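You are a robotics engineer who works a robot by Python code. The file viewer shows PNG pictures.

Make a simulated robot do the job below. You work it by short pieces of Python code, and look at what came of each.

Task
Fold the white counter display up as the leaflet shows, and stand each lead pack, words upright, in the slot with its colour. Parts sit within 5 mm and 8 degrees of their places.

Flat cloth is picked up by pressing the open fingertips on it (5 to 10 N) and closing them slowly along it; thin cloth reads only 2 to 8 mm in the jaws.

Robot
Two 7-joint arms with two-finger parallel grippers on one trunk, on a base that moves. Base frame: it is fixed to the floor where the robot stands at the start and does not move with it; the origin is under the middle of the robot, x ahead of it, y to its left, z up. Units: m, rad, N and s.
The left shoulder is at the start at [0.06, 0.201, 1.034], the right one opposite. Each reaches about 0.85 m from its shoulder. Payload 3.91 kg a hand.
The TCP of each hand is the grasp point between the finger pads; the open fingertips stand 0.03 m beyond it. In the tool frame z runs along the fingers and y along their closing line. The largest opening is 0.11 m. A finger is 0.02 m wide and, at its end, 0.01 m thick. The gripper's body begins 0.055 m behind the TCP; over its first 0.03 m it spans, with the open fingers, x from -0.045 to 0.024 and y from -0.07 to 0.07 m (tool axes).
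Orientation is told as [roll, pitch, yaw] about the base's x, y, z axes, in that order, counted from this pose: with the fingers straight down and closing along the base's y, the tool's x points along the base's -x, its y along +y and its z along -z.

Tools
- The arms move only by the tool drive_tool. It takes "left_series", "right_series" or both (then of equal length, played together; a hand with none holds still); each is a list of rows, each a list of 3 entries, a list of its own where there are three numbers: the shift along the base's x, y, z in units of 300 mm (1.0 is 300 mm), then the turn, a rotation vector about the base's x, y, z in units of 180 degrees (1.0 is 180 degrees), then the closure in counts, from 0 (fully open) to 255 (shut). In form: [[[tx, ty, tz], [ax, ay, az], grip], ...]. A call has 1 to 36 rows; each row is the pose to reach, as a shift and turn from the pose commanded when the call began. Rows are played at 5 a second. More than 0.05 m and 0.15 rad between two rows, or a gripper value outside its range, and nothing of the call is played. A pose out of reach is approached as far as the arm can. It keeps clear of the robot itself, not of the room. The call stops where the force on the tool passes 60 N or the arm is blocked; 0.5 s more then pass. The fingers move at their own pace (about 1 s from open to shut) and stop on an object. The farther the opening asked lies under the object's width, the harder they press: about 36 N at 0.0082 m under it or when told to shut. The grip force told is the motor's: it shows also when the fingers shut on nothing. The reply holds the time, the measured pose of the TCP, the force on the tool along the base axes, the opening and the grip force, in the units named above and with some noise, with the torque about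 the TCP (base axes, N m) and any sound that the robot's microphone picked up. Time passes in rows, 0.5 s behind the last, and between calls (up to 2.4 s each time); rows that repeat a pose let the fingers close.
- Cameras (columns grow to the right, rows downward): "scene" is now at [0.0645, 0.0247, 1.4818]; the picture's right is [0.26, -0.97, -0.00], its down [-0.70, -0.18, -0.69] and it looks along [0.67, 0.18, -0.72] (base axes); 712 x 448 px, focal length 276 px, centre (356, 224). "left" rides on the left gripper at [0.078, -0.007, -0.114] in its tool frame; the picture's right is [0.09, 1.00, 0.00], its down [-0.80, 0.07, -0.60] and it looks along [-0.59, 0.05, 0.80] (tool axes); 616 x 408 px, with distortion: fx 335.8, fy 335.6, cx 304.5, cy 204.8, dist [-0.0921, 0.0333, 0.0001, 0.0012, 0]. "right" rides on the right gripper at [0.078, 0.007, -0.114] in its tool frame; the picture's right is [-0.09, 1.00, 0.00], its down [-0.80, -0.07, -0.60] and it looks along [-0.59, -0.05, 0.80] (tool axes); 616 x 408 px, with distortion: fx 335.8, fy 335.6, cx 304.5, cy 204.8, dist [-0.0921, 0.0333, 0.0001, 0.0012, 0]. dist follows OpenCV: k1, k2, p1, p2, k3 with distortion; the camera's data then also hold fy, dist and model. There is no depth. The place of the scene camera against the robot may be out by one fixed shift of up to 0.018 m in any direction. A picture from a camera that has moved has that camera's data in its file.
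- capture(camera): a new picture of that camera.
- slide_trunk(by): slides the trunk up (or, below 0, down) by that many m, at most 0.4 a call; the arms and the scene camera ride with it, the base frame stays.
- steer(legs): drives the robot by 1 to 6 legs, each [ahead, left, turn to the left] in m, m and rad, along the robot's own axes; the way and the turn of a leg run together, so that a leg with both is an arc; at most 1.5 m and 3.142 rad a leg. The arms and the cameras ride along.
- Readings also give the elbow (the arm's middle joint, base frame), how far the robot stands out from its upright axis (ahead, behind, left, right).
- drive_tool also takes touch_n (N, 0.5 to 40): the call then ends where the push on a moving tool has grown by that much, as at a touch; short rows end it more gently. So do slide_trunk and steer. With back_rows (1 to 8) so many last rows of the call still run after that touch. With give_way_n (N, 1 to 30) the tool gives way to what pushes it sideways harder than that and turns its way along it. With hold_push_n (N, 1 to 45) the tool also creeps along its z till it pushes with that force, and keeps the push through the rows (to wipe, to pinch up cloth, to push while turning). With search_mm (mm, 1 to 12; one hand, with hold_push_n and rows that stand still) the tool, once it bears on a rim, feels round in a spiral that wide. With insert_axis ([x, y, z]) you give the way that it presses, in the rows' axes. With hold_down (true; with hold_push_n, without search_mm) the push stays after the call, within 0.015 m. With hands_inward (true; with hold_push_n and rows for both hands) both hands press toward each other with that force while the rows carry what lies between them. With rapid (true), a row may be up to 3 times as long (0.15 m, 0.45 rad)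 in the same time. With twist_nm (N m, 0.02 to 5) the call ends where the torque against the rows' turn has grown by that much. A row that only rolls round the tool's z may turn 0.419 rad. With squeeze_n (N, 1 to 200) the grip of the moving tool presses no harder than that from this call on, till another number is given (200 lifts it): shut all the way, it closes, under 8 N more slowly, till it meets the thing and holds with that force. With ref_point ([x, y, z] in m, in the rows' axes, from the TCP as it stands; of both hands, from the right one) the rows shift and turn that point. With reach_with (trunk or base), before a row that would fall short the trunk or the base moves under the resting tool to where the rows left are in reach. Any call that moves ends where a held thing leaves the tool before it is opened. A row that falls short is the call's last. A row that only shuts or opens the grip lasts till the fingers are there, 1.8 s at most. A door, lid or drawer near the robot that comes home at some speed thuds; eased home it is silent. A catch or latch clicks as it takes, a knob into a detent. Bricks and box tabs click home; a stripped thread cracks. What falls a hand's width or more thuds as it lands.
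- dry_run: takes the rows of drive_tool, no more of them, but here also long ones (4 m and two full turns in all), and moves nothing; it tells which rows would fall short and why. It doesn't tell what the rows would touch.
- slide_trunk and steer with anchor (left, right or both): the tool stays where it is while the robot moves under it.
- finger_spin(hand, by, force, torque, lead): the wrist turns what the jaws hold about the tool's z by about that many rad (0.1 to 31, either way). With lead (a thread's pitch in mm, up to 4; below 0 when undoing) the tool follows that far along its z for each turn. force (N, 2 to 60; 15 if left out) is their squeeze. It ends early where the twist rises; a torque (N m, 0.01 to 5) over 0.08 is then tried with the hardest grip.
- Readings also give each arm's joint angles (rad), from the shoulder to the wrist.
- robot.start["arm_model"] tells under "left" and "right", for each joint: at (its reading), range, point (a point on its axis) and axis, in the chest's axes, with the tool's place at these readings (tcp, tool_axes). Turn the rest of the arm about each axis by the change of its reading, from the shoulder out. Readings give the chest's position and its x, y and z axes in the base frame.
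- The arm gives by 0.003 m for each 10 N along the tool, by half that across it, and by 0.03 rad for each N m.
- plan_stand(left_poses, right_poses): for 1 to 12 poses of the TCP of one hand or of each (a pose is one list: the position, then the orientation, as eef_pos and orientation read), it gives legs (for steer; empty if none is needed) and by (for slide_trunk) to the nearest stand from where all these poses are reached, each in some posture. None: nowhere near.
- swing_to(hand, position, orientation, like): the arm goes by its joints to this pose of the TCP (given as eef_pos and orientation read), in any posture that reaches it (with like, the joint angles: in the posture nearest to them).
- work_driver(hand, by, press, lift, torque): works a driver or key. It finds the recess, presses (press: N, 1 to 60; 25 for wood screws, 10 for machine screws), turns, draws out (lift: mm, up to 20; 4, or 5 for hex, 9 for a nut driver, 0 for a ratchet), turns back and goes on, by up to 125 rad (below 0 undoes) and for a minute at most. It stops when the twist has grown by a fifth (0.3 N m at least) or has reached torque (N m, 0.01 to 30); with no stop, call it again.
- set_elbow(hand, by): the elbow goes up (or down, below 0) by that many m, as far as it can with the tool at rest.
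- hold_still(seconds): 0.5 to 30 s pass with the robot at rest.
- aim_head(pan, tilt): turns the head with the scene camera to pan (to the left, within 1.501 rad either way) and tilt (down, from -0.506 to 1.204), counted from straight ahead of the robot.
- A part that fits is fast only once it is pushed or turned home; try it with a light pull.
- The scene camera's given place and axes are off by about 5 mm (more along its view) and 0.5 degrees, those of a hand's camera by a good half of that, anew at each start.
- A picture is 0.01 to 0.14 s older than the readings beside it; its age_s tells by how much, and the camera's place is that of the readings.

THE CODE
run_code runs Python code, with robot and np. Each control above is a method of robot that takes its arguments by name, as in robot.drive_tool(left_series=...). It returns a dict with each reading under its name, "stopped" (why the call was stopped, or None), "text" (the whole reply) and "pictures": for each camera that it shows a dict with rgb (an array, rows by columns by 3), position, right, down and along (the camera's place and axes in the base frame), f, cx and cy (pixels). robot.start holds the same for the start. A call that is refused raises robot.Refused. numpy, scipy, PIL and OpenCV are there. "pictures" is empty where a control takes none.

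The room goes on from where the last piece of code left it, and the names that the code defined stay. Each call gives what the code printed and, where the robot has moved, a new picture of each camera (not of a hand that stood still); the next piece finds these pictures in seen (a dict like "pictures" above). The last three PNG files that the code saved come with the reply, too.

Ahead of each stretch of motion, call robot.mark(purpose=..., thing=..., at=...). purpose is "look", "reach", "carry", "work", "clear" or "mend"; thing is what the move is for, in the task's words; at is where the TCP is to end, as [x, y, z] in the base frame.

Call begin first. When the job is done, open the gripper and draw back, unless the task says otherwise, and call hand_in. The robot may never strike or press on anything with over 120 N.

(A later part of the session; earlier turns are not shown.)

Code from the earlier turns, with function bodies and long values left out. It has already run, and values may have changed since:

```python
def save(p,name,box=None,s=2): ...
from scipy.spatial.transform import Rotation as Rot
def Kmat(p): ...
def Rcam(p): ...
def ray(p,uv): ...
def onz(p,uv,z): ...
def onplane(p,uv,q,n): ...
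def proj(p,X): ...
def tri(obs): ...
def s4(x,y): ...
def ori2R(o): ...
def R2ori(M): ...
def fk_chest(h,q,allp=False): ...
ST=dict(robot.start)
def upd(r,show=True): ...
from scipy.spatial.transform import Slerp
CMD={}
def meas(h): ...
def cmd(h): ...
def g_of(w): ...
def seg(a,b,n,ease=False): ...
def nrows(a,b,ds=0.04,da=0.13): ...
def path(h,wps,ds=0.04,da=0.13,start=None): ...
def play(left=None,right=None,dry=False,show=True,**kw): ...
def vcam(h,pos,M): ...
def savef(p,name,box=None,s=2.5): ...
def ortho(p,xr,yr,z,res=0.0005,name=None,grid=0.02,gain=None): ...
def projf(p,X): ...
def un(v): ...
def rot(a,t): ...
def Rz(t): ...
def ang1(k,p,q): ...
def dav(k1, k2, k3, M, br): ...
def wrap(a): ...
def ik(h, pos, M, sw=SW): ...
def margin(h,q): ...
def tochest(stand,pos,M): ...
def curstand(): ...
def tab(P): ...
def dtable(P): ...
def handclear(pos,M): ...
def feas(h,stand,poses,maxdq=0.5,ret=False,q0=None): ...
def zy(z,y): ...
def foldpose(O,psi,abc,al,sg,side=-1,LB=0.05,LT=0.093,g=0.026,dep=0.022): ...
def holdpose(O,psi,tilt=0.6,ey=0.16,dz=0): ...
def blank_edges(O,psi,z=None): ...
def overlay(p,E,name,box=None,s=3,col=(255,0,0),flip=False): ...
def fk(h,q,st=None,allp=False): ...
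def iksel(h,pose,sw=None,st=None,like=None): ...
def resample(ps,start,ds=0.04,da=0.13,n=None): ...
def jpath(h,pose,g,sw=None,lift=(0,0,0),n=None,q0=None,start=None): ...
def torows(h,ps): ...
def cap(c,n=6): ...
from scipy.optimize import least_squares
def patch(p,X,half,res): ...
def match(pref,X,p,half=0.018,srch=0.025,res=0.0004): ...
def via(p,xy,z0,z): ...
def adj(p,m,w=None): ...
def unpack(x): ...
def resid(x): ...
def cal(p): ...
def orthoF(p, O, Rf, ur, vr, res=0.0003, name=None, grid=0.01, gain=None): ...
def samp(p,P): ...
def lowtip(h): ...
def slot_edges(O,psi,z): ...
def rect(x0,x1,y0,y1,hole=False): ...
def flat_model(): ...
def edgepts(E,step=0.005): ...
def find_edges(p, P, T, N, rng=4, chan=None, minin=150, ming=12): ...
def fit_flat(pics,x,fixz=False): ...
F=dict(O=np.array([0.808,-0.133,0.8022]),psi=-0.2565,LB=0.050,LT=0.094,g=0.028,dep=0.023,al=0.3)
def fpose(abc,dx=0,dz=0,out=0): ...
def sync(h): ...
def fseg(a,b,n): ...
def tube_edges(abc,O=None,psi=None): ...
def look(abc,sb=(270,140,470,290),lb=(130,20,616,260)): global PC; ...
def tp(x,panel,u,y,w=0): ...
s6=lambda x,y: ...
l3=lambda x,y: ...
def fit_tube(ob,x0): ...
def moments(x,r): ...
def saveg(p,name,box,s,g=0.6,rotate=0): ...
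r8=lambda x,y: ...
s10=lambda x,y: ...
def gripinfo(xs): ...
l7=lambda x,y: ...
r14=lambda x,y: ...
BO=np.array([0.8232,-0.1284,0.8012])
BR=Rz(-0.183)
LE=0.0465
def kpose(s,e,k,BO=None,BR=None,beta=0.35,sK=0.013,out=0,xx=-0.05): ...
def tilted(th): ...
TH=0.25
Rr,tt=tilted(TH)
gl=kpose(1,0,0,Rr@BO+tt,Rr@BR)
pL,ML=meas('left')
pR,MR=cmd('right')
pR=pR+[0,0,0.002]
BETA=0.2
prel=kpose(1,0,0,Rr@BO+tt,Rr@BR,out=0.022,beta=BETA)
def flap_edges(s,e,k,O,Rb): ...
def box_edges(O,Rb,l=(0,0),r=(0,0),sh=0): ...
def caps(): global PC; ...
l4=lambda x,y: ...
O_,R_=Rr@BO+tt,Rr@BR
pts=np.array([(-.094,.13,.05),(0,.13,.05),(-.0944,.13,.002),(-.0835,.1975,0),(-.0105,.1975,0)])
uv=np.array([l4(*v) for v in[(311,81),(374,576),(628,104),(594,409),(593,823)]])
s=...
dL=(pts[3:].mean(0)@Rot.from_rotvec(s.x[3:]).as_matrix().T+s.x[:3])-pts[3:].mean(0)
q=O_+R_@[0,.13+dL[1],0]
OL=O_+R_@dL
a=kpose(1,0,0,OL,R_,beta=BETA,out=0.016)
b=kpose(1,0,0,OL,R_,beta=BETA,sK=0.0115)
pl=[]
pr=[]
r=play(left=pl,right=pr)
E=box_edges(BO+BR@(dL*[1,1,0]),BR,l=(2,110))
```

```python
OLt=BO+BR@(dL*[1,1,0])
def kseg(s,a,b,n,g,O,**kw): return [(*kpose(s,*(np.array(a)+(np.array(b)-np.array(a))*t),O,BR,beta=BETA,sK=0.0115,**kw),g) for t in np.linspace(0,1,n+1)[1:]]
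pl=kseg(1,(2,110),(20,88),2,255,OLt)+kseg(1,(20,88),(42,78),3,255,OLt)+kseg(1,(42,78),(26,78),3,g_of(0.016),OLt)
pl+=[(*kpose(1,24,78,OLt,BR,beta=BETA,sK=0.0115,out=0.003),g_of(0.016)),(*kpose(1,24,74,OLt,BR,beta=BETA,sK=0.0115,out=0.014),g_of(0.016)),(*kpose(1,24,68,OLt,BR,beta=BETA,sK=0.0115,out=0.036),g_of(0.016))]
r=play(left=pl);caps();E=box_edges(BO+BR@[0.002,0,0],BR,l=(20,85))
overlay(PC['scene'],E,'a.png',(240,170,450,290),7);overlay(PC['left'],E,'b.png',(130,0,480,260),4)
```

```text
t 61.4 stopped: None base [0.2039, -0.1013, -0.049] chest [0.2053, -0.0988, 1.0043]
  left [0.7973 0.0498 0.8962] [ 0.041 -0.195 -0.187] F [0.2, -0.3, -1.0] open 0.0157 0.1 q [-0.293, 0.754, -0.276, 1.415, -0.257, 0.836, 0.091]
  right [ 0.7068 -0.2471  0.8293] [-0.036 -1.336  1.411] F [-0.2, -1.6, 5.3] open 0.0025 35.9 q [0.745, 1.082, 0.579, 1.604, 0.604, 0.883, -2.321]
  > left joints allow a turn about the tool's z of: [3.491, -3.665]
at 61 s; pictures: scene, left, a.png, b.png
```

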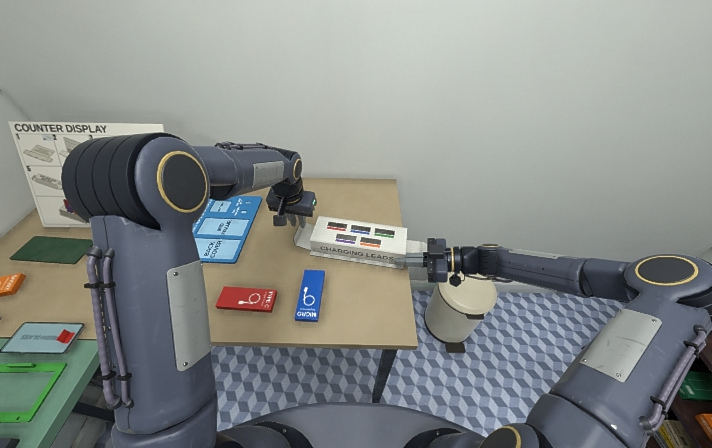

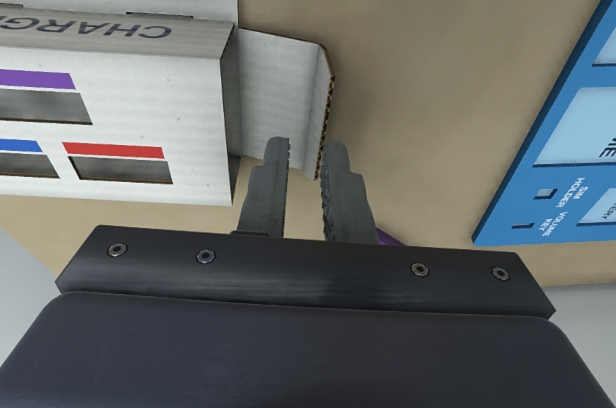

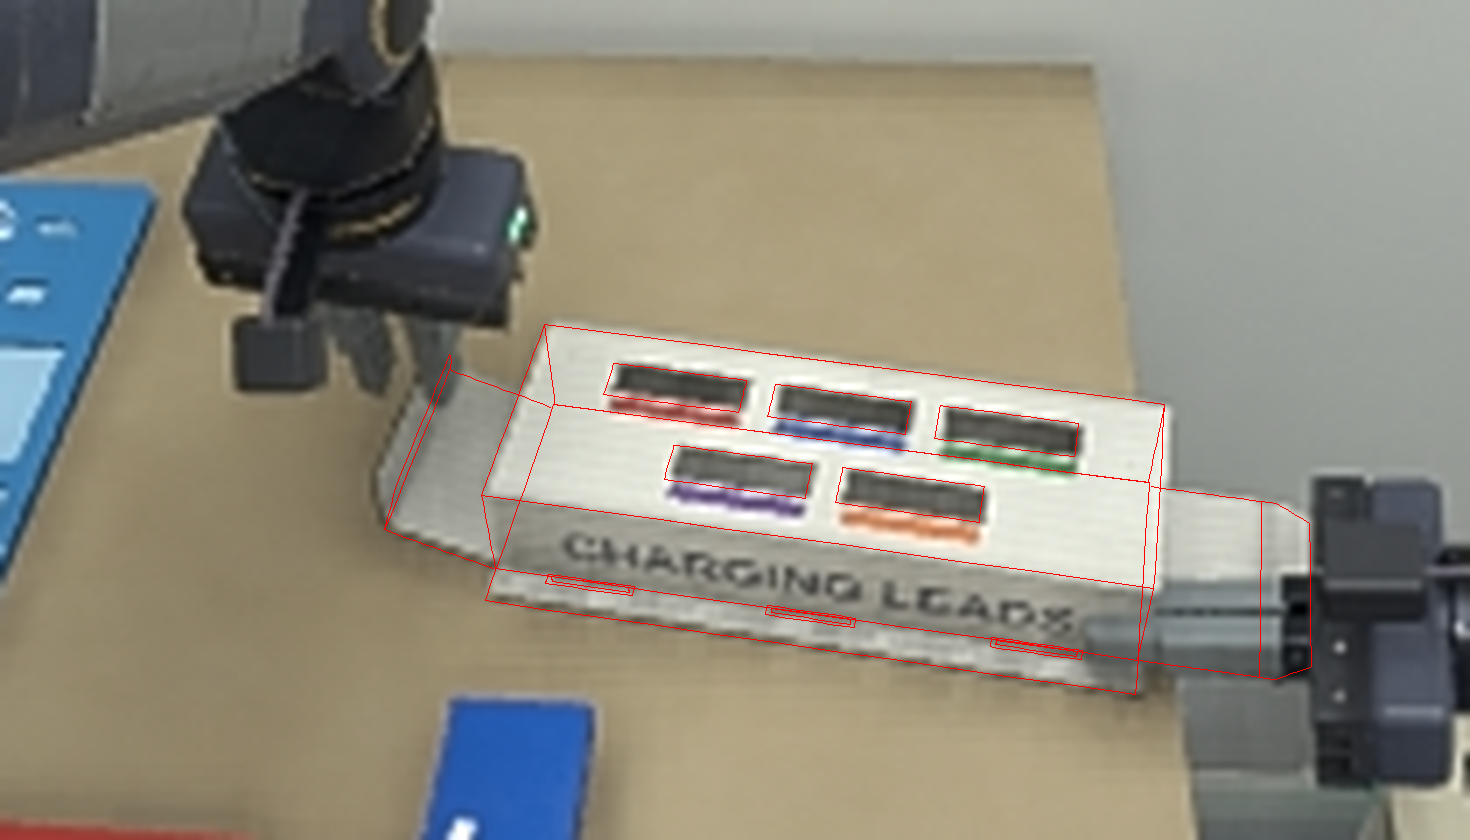

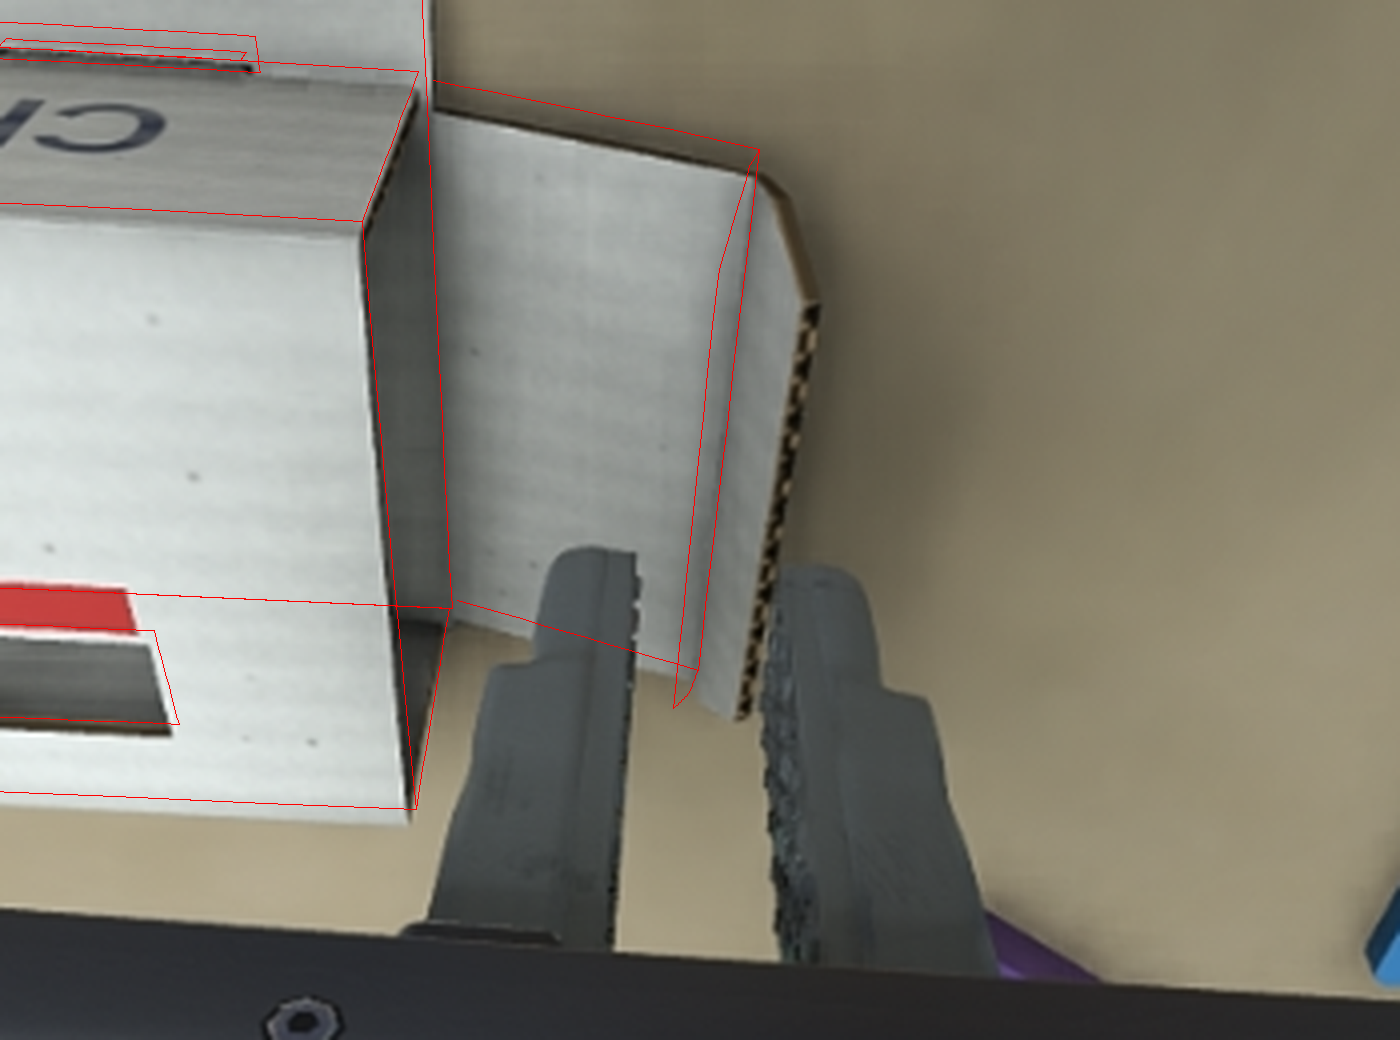

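```python
def fpt(s,e,k,x,part,u,w=0):
    Dd=lambda f:np.array([0,s*np.cos(np.radians(f)),np.sin(np.radians(f))]);H=np.array([x,s*.1315,0])
    return H+u*Dd(e)+w*Dd(e+90) if part==0 else H+LE*Dd(e)+u*Dd(e+k)+w*Dd(e+k+90)
def fit_flap(p,s,fixed,mov,e,k,O=None,name=None,box=(130,0,480,260),sc=4,sig=0.003):
    O=BO if O is None else O
    def f(x):
        P=np.array([np.array(m,float) for _,m in fixed]+[fpt(s,x[4],x[5],*m) for _,m in mov]);uv=np.array([u for u,_ in fixed+mov])
        c=np.array([-.047,s*.13,0]);return np.r_[(projf(p,((P-c)@Rz(x[3]).T+c+x[:3])@BR.T+O)-uv).ravel(),x[:3]/sig*0.7,x[3]/0.02]
    r=least_squares(f,[0,0,0,0,e,k],x_scale=[.001]*4+[1,1]);x=r.x;print('d',x[:4],'e,k',x[4:].round(1),r.fun.round(1))
    if name: overlay(p,box_edges(O+BR@x[:3],BR,**{'l' if s>0 else 'r':x[4:]}),name,box,sc)
    return x
x=fit_flap(PC['left'],1,[(l4(361,232),(-.0945,.13,.0505)),(l4(409,824),(.001,.13,.0505)),(l4(433,108),(-.092,.1315,0)),(l4(252,68),(-.0955,.1085,.0014))],[(l4(760,176),(-.092,1,0)),(l4(812,303),(-.0835,1,.02)),(l4(741,719),(-.0105,1,.02))],20,50)
```

```text
d [ 0.0049 -0.0009 -0.0005 -0.0122] e,k [19.1 49.3] [ 0.1  2.6 -0.1  0.4 -0.2 -1.8  1.4 -0.8 -1.2 -1.1  0.  -0.1  0.   0.2  1.1 -0.2 -0.1 -0.6]
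at 61 s; pictures: none, as the robot has not moved
```

```python
BO=BO+BR@[0.003,-0.001,0];F['LB']=0.0493;F['LT']=0.0935
def Dd(s,f): return np.array([0,s*np.cos(np.radians(f)),np.sin(np.radians(f))])
def tpose(s,tip,zeta,beta=0,O=None):
    z=Dd(s,zeta)*np.cos(beta)+[np.sin(beta),0,0];M=zy(z,s*Dd(s,zeta+90))
    return (BO if O is None else O)+BR@(np.array(tip)-0.03*z),BR@M
a=tpose(1,[-0.045,0.10,0.078],252,0.1);b=tpose(1,[-0.045,0.025,0.068],238);c=tpose(1,[-0.045,0.022,0.058],238)
robot.mark(purpose='reach',thing='white counter display: hold it down',at=c[0].tolist())
r=play(left=path('left',[(*a,255),(*b,255),(*c,255)]),show=False)
r=play(left=[(c[0]-[0,0,0.003],c[1],255)]*3,hold_push_n=8,insert_axis=[0,0,-1],hold_down=True);CMD.pop('left',None)
pL,ML=meas('left');print(BR.T@(pL+0.03*ML[:,2]-BO))
pR2,MR2=meas('right');out=-BR[:,1]
prer=kpose(-1,0,0,beta=BETA,out=0.022)
CMD['right']=(pR2-[0,0,0.001],MR2)
pr=[(pR2,MR2,g_of(0.014))]+path('right',[(pR2+0.035*out+[0,0,0.004],MR2,g_of(0.014),0.02),(pR2+0.105*out+BR@[0.02,0,0.0],Slerp([0,1],Rot.from_matrix([MR2,prer[1]]))(0.4).as_matrix(),g_of(0.014)),(*prer,g_of(0.024))])
for p in pr: print(BR.T@(p[0]+0.03*p[1][:,2]-BO),round(float(handclear(p[0],p[1])),3))
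play(right=pr+kseg(-1,(0,0),(0,110),8,255,BO),dry=True);
```

```text
> left joints allow a turn about the tool's z of: [3.491, -3.491]
t 63.9 stopped: None base [0.2039, -0.1012, -0.049] chest [0.2047, -0.0987, 1.0045]
  left [ 0.7876 -0.0844  0.8812] [-0.555  0.002 -0.183] F [-2.0, 1.6, 9.5] open 0.0 28.1 q [-0.084, 0.955, 0.075, 1.169, 0.169, 1.072, -0.08]
  right [ 0.7069 -0.2469  0.8295] [-0.033 -1.331  1.408] F [0.6, -1.5, 6.9] open 0.0025 35.8 q [0.742, 1.08, 0.578, 1.602, 0.602, 0.881, -2.316]
  > left_mean force: [-1.51, 1.16, 9.1]
  > left_still pressing with: 8
  > right_mean force: [0.85, -1.92, 5.83]
  > left joints allow a turn about the tool's z of: [3.491, -3.491]
[-0.0461  0.022   0.0545]
[-0.0954 -0.1075  0.0212] 0.043
[-0.0954 -0.125   0.0227] 0.06
[-0.0954 -0.1425  0.0252] 0.077
[-0.0914 -0.1564  0.0252] 0.09
[-0.0874 -0.1702  0.0252] 0.104
[-0.0832 -0.1841  0.0251] 0.119
[-0.079  -0.198   0.0251] 0.133
[-0.0746 -0.2119  0.025 ] 0.148
[-0.0723 -0.2119  0.0221] 0.149
[-0.0699 -0.2119  0.0192] 0.148
[-0.0674 -0.2119  0.0162] 0.148
[-0.0649 -0.212   0.0131] 0.148
[-0.0623 -0.2121  0.0099] 0.147
[-0.0597 -0.2122  0.0067] 0.147
[-0.057  -0.2124  0.0034] 0.146
[-0.0544 -0.2126  0.    ] 0.145
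every row is in reach
at 64 s; pictures: scene, left
```

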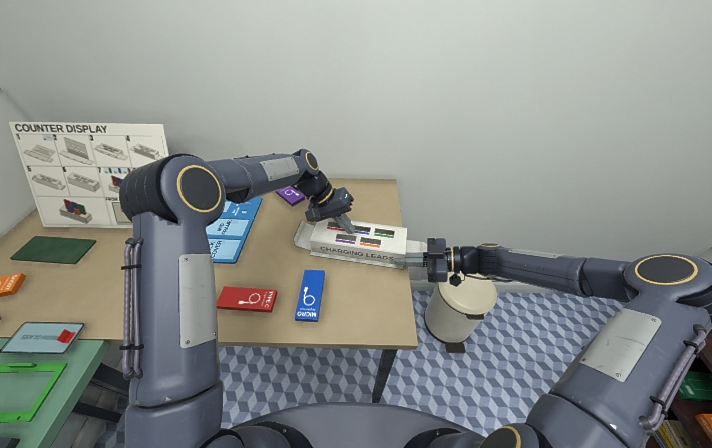

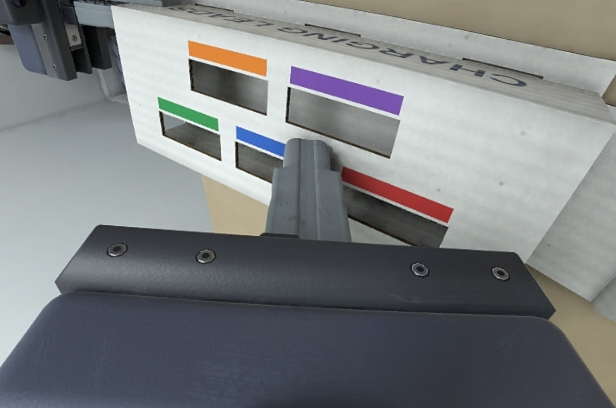

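```python
robot.mark(purpose='reach',thing='white counter display: right tuck',at=kpose(-1,0,0,beta=BETA)[0].tolist())
r=play(right=pr);caps();E=box_edges(BO,BR,l=(19,49))
print(PC['right']['tcp'][0]-prer[0])
overlay(PC['scene'],E,'a.png',(260,170,470,290),7);overlay(PC['right'],E,'b.png',(130,0,480,260),4)
```

```text
t 67.5 stopped: None base [0.2039, -0.1013, -0.049] chest [0.2051, -0.0989, 1.0043]
  left [ 0.7879 -0.0847  0.8814] [-0.555  0.003 -0.184] F [-1.2, 1.5, 7.7] open 0.0 27.9 q [-0.086, 0.955, 0.073, 1.168, 0.168, 1.073, -0.079]
  right [ 0.7215 -0.3549  0.8014] [ 1.583  0.004 -0.382] F [0.4, 0.8, 0.9] open 0.0241 0.0 q [0.808, 1.176, 0.323, 1.377, 0.934, 1.278, -0.988]
  > left_still pressing with: 8
  > right joints allow a turn about the tool's z of: [4.014, -3.142]
[-0.0008  0.0016 -0.0001]
at 67 s; pictures: scene, right, a.png, b.png
```

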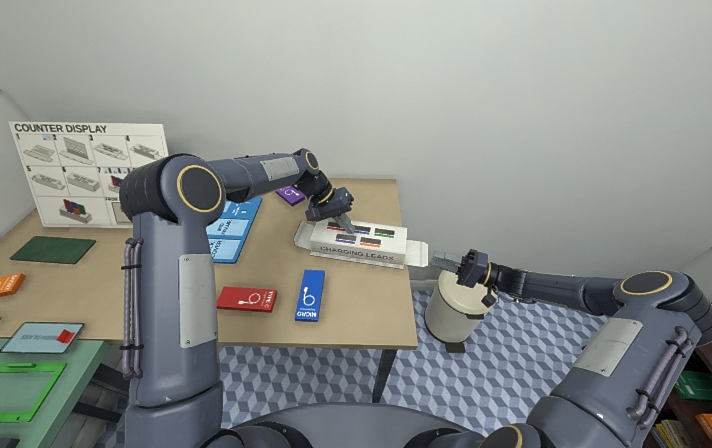

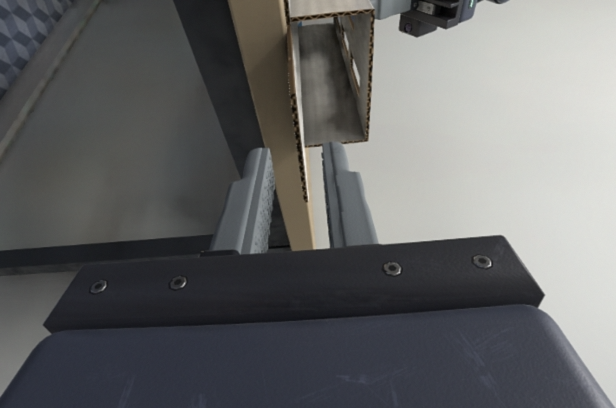

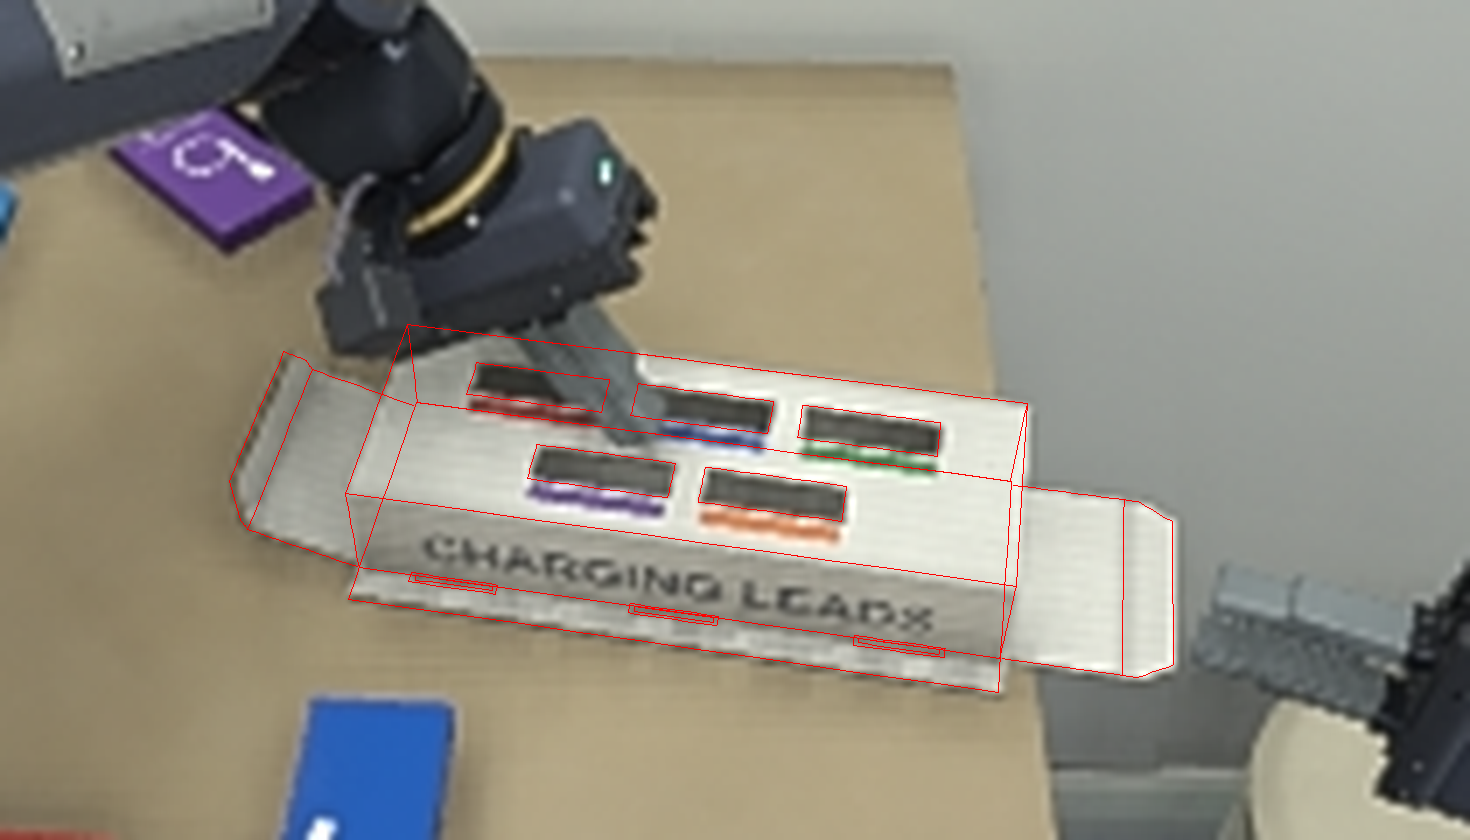

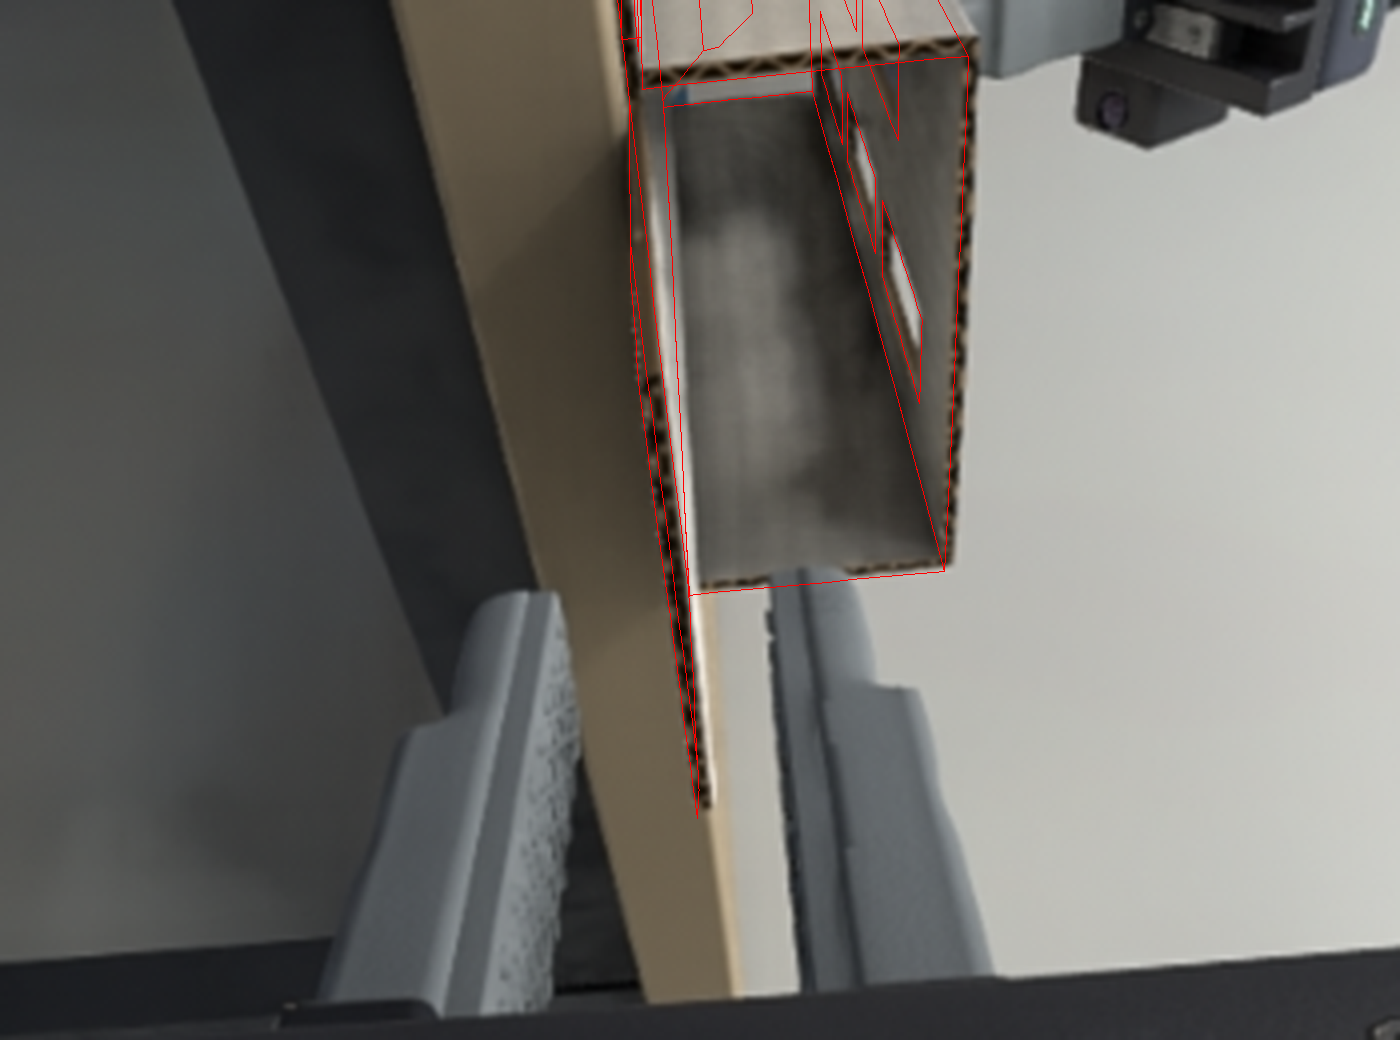

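```python
sync('right');OR=BO+BR@[-0.001,0,0.0008]
b=kpose(-1,0,0,OR,BR,beta=BETA,sK=0.0115)
r=play(right=path('right',[(*b,None,0.009)])+[(*b,255)],show=False);print(ST['right_opening'],ST['right_contact_force'],meas('right')[0]-b[0])
assert 0.001<ST['right_opening']<0.004
pr=kseg(-1,(0,0),(2,110),14,255,OR)+kseg(-1,(2,110),(20,80),3,255,OR)+kseg(-1,(20,80),(42,58),3,255,OR)+kseg(-1,(42,58),(24,54),3,g_of(0.014),OR)
pr+=[(*kpose(-1,22,k,OR,BR,beta=BETA,sK=0.0115,out=o),g_of(0.014)) for k,o in((52,0.002),(49,0.012),(44,0.024))]
robot.mark(purpose='work',thing='white counter display: right tuck up',at=pr[13][0].tolist())
r=play(right=pr);caps();E=box_edges(BO,BR,l=(19,49),r=(19,49))
overlay(PC['scene'],E,'a.png',(260,170,470,290),7);overlay(PC['right'],E,'b.png',(130,0,480,260),4)
```

```text
> left_still pressing with: 8
  > right joints allow a turn about the tool's z of: [4.014, -3.142]
0.002 [0.6, 0.5, 0.7] [ 0.0009  0.0023 -0.0009]
t 74.9 stopped: None base [0.2039, -0.1012, -0.049] chest [0.205, -0.0982, 1.0037]
  left [ 0.7881 -0.084   0.8814] [-0.554  0.001 -0.182] F [-0.5, 2.9, 7.7] open 0.0 28.2 q [-0.086, 0.955, 0.073, 1.168, 0.168, 1.073, -0.079]
  right [ 0.7291 -0.3151  0.8792] [ 0.423 -0.184 -0.272] F [-0.1, 0.0, -1.1] open 0.0139 0.1 q [-0.147, 0.609, -0.335, 1.695, 0.424, 0.649, -0.281]
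  > left_still pressing with: 8
  > right joints allow a turn about the tool's z of: [3.84, -3.84]
at 75 s; pictures: scene, right, a.png, b.png
```

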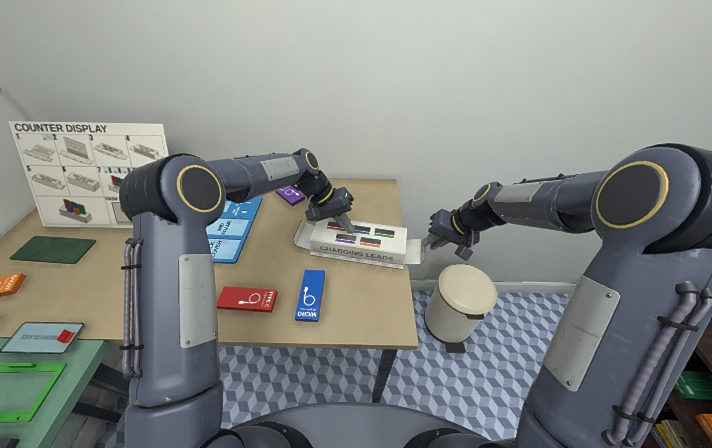

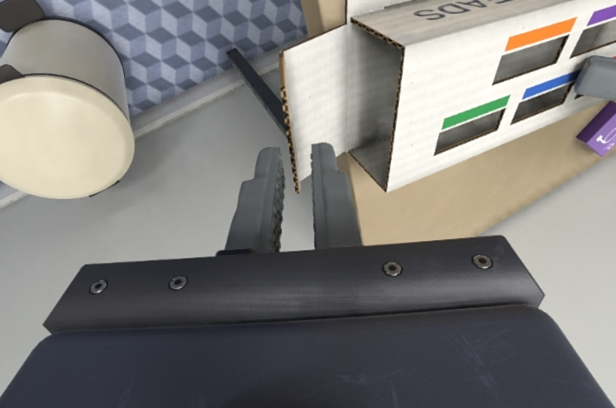

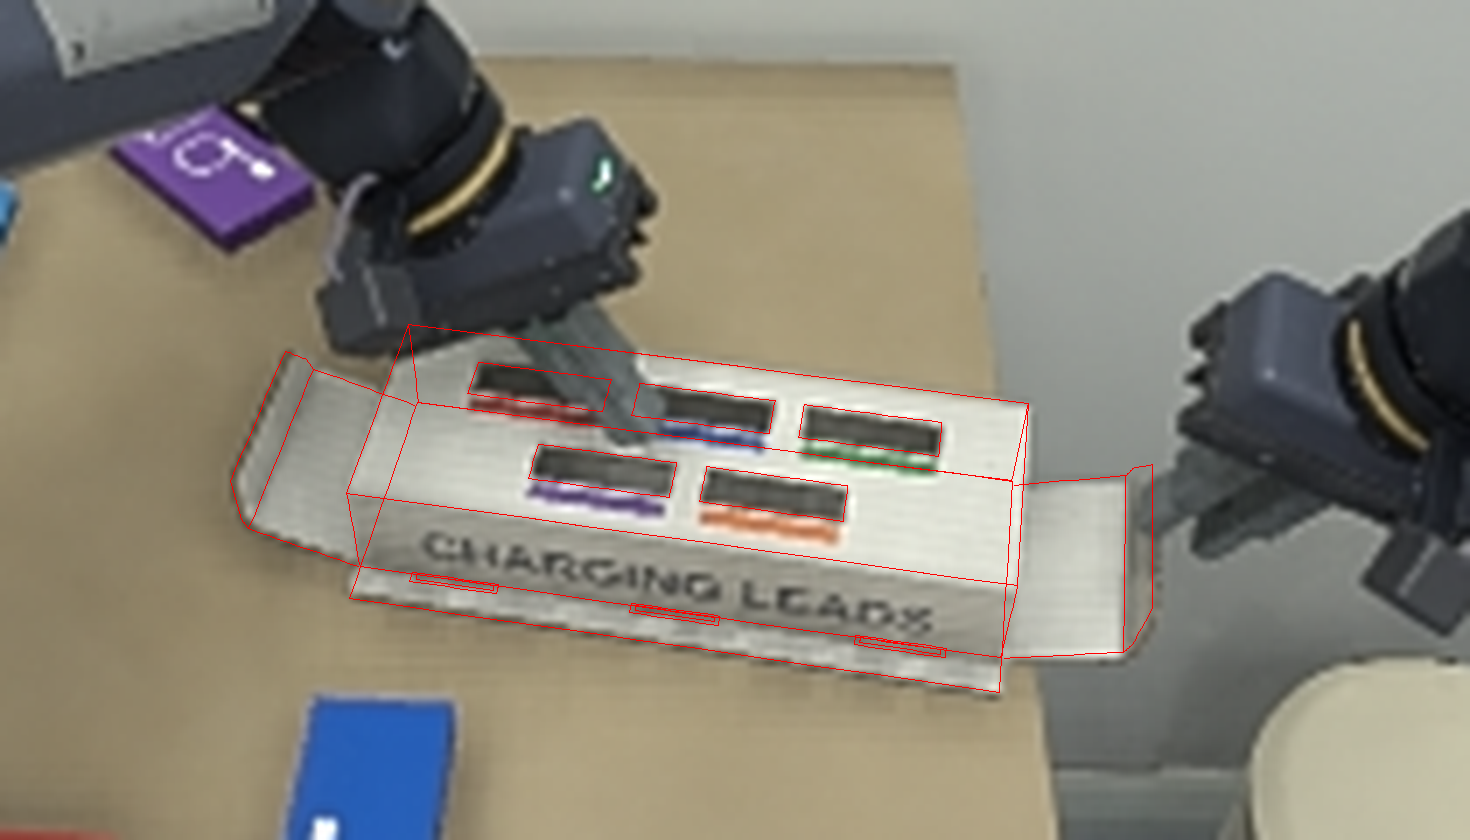

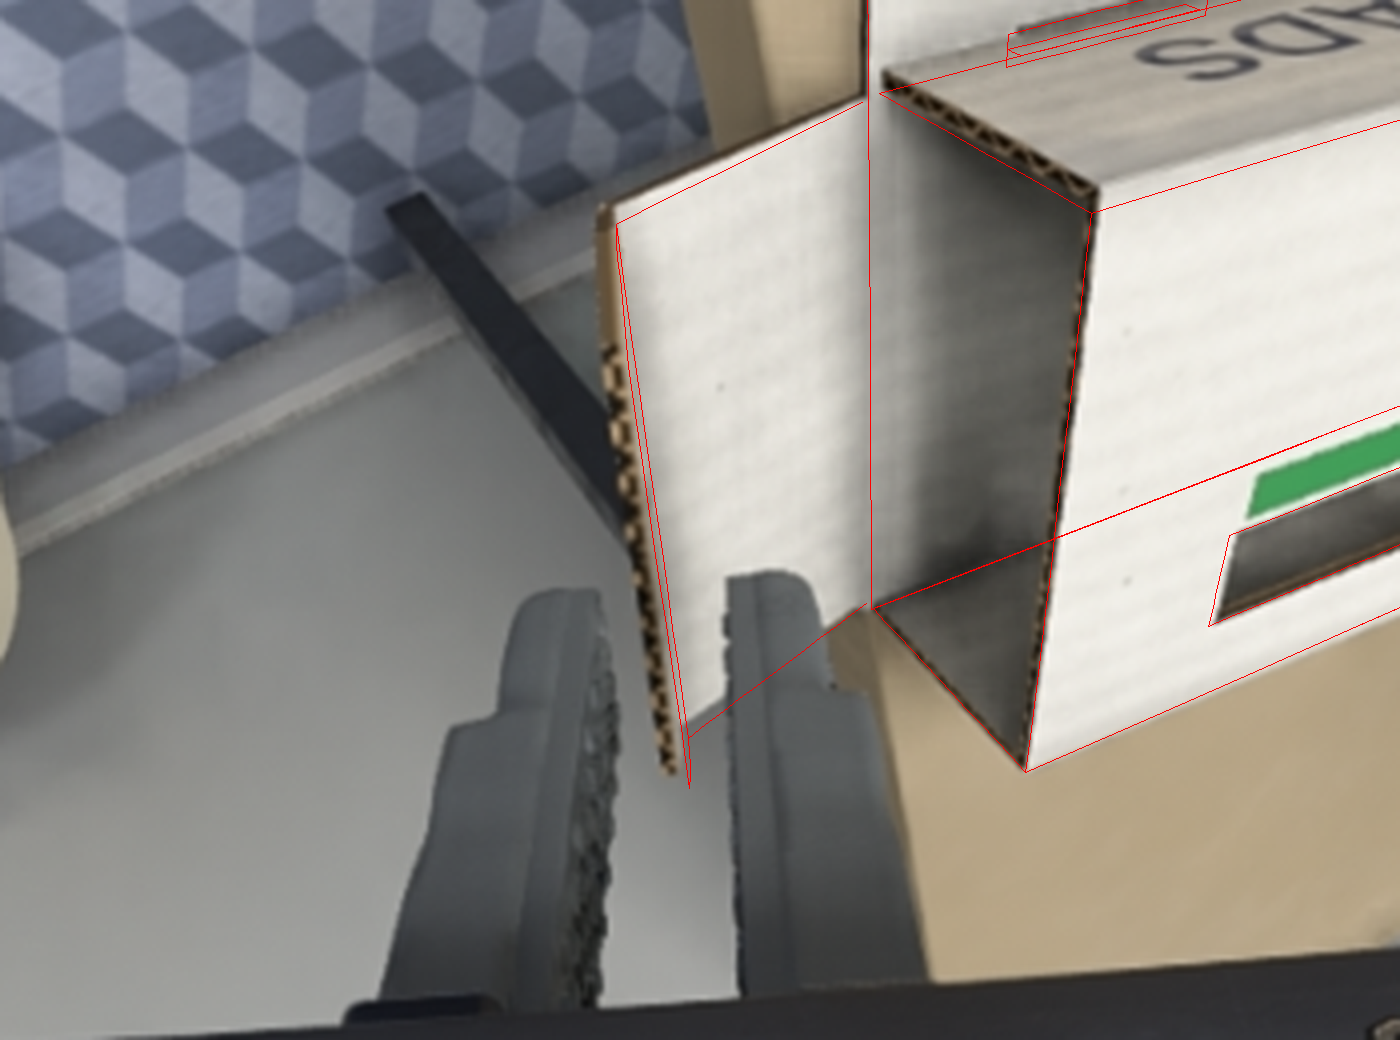

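```python
x=fit_flap(PC['right'],-1,[(l4(1101,188),(-.0955,-.13,.0507)),(l4(1029,772),(.001,-.13,.0507)),(l4(863,95),(-.092,-.1315,0)),(l4(884,70),(-.0958,-.13,.0014)),(l4(875,607),(0,-.13,.0014))],[(l4(607,207),(-.092,1,0)),(l4(610,350),(-.0835,1,.02)),(l4(668,772),(-.0105,1,.02))],20,50)
OR=BO+BR@x[:3];e0,k0=x[4:]
RHO=0.004;HT=0.0097
d2=lambda f:np.array([np.cos(np.radians(f)),np.sin(np.radians(f))])
def ptip(e,k,ze,d0=0.0125,rel0=65-232,gap=0):
    f=e+k;d=d0-RHO*np.radians((f-ze)-rel0);Cc=LE*d2(e)+d*d2(f)-(0.0014+RHO+gap)*d2(f+90)
    return Cc-(HT-RHO)*d2(ze-90)+RHO*d2(ze)
def ctip(e,ze,yc=-0.002,pre=0): return LE*d2(e)-(0.0016-pre)*d2(ze)-yc*d2(ze-90)
def upose(s,t,ze,O): return (*tpose(s,[-0.047,s*(0.1315+t[0]),t[1]],ze,0,O),255)
def edgeclear(t,ze):
    o=[]
    for q in((-0.0015,0.0507),(-0.0015,0.0479)):
        v=np.array(q)-t;a=np.array([abs(v@d2(ze-90))-(HT-RHO),v@d2(ze)+RHO]);o.append(np.linalg.norm(np.maximum(a,0))+min(a.max(),0)-RHO)
    return round(min(o)*1000,1)
def lin(ks):
    o=[]
    for a,b,n in ks: o+=[np.array(a)+(np.array(b,float)-a)*t for t in np.linspace(0,1,n+1)[1:]]
    return o
for v in[(e0,k0,232),(28,70,240),(42,92,250),(57,109,264),(66,110,270),(74,104,270)]: print(v,ptip(*v),edgeclear(ptip(*v),v[2]))
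for v in[(74,268),(75,260),(77,252),(80,244),(83,236),(87,228),(90,220),(90,215)]: print(v,ctip(*v),edgeclear(ctip(*v),v[1]))
pT,MT=PC['right']['tcp'];print(BR.T@(pT+0.03*MT[:,2]-OR),LE*d2(e0)+0.02*d2(e0+k0))
```

```text
d [-0.0003  0.001  -0.0015 -0.0077] e,k [16.1 47.9] [ 0.3  0.6 -0.2  0.5  0.5  0.1 -1.1 -0.6  0.2 -0.2  0.3  0.2 -0.5 -0.5  0.6 -0.1 -0.1  0.2 -0.4 -0.4]
(np.float64(16.099389722663144), np.float64(47.898510792866404), 232) [0.0571 0.0152] 58.3
(28, 70, 240) [0.0478 0.0269] 44.7
(42, 92, 250) [0.0362 0.0356] 30.4
(57, 109, 264) [0.0244 0.0415] 16.8
(66, 110, 270) [0.0176 0.0444] 9.4
(74, 104, 270) [0.0114 0.0463] 3.2
(74, 268) [0.0109 0.0464] 2.8
(75, 260) [0.0103 0.0468] 3.0
(77, 252) [0.0091 0.0474] 2.8
(80, 244) [0.007  0.0481] 2.2
(83, 236) [0.0049 0.0486] 1.9
(87, 228) [0.002 0.049] 1.1
(90, 220) [-0.0001  0.0491] 0.0
(90, 215) [0.0002 0.0491] 0.4
[-0.0556 -0.1904  0.0539] [0.0534 0.0309]
at 75 s; pictures: none, as the robot has not moved
```

```python
sync('right');OR=BO+BR@[-0.0003,0.001,-0.0008]
pr=[upose(-1,(0.068,0.048),242,OR),upose(-1,(0.073,0.036),237,OR),upose(-1,(0.068,0.022),233,OR),upose(-1,ptip(e0,k0,232,gap=0.002),232,OR)]
pr=path('right',[(*p,0.015) for p in pr])
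pr=resample(pr,(*cmd('right'),255),ds=0.015)
pr+=[upose(-1,ptip(*v),v[2],OR) for v in lin([((e0,k0,232),(28,70,240),3),((28,70,240),(42,92,250),3),((42,92,250),(57,109,264),3)])]
robot.mark(purpose='work',thing='white counter display: right end up and tucked in',at=upose(-1,ctip(90,218),218,OR)[0].tolist())
r=play(right=pr);caps();E=box_edges(OR,BR,l=(19,49),r=(57,109))
def tipuz(h,s,O):
    pT,MT=PC[h]['tcp'];t=BR.T@(pT+0.03*MT[:,2]-O);return np.array([s*t[1]-0.1315,t[2]])
print(tipuz('right',-1,OR),ptip(57,109,264))
overlay(PC['scene'],E,'a.png',(370,200,450,280),10);overlay(PC['right'],E,'b.png',(220,0,420,260),5);save(PC['right'],'c.png',(220,0,420,260),5)
```

```text
t 78.2 stopped: None base [0.2039, -0.1012, -0.049] chest [0.2047, -0.0983, 1.0038]
  left [ 0.7885 -0.0831  0.8812] [-0.554  0.004 -0.181] F [0.7, 1.3, 8.0] open 0.0 28.5 q [-0.086, 0.956, 0.073, 1.164, 0.168, 1.075, -0.075]
  right [ 0.7514 -0.2782  0.8745] [ 0.096 -0.008 -0.184] F [-2.2, -6.4, 11.1] open 0.0001 28.0 q [-0.426, 0.845, -0.527, 1.4, 0.155, 0.969, 0.103]
  > left_still pressing with: 8
  > right joints allow a turn about the tool's z of: [3.491, -3.665]
[0.027  0.0451] [0.0244 0.0415]
at 78 s; pictures: scene, right, a.png, b.png, c.png
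```

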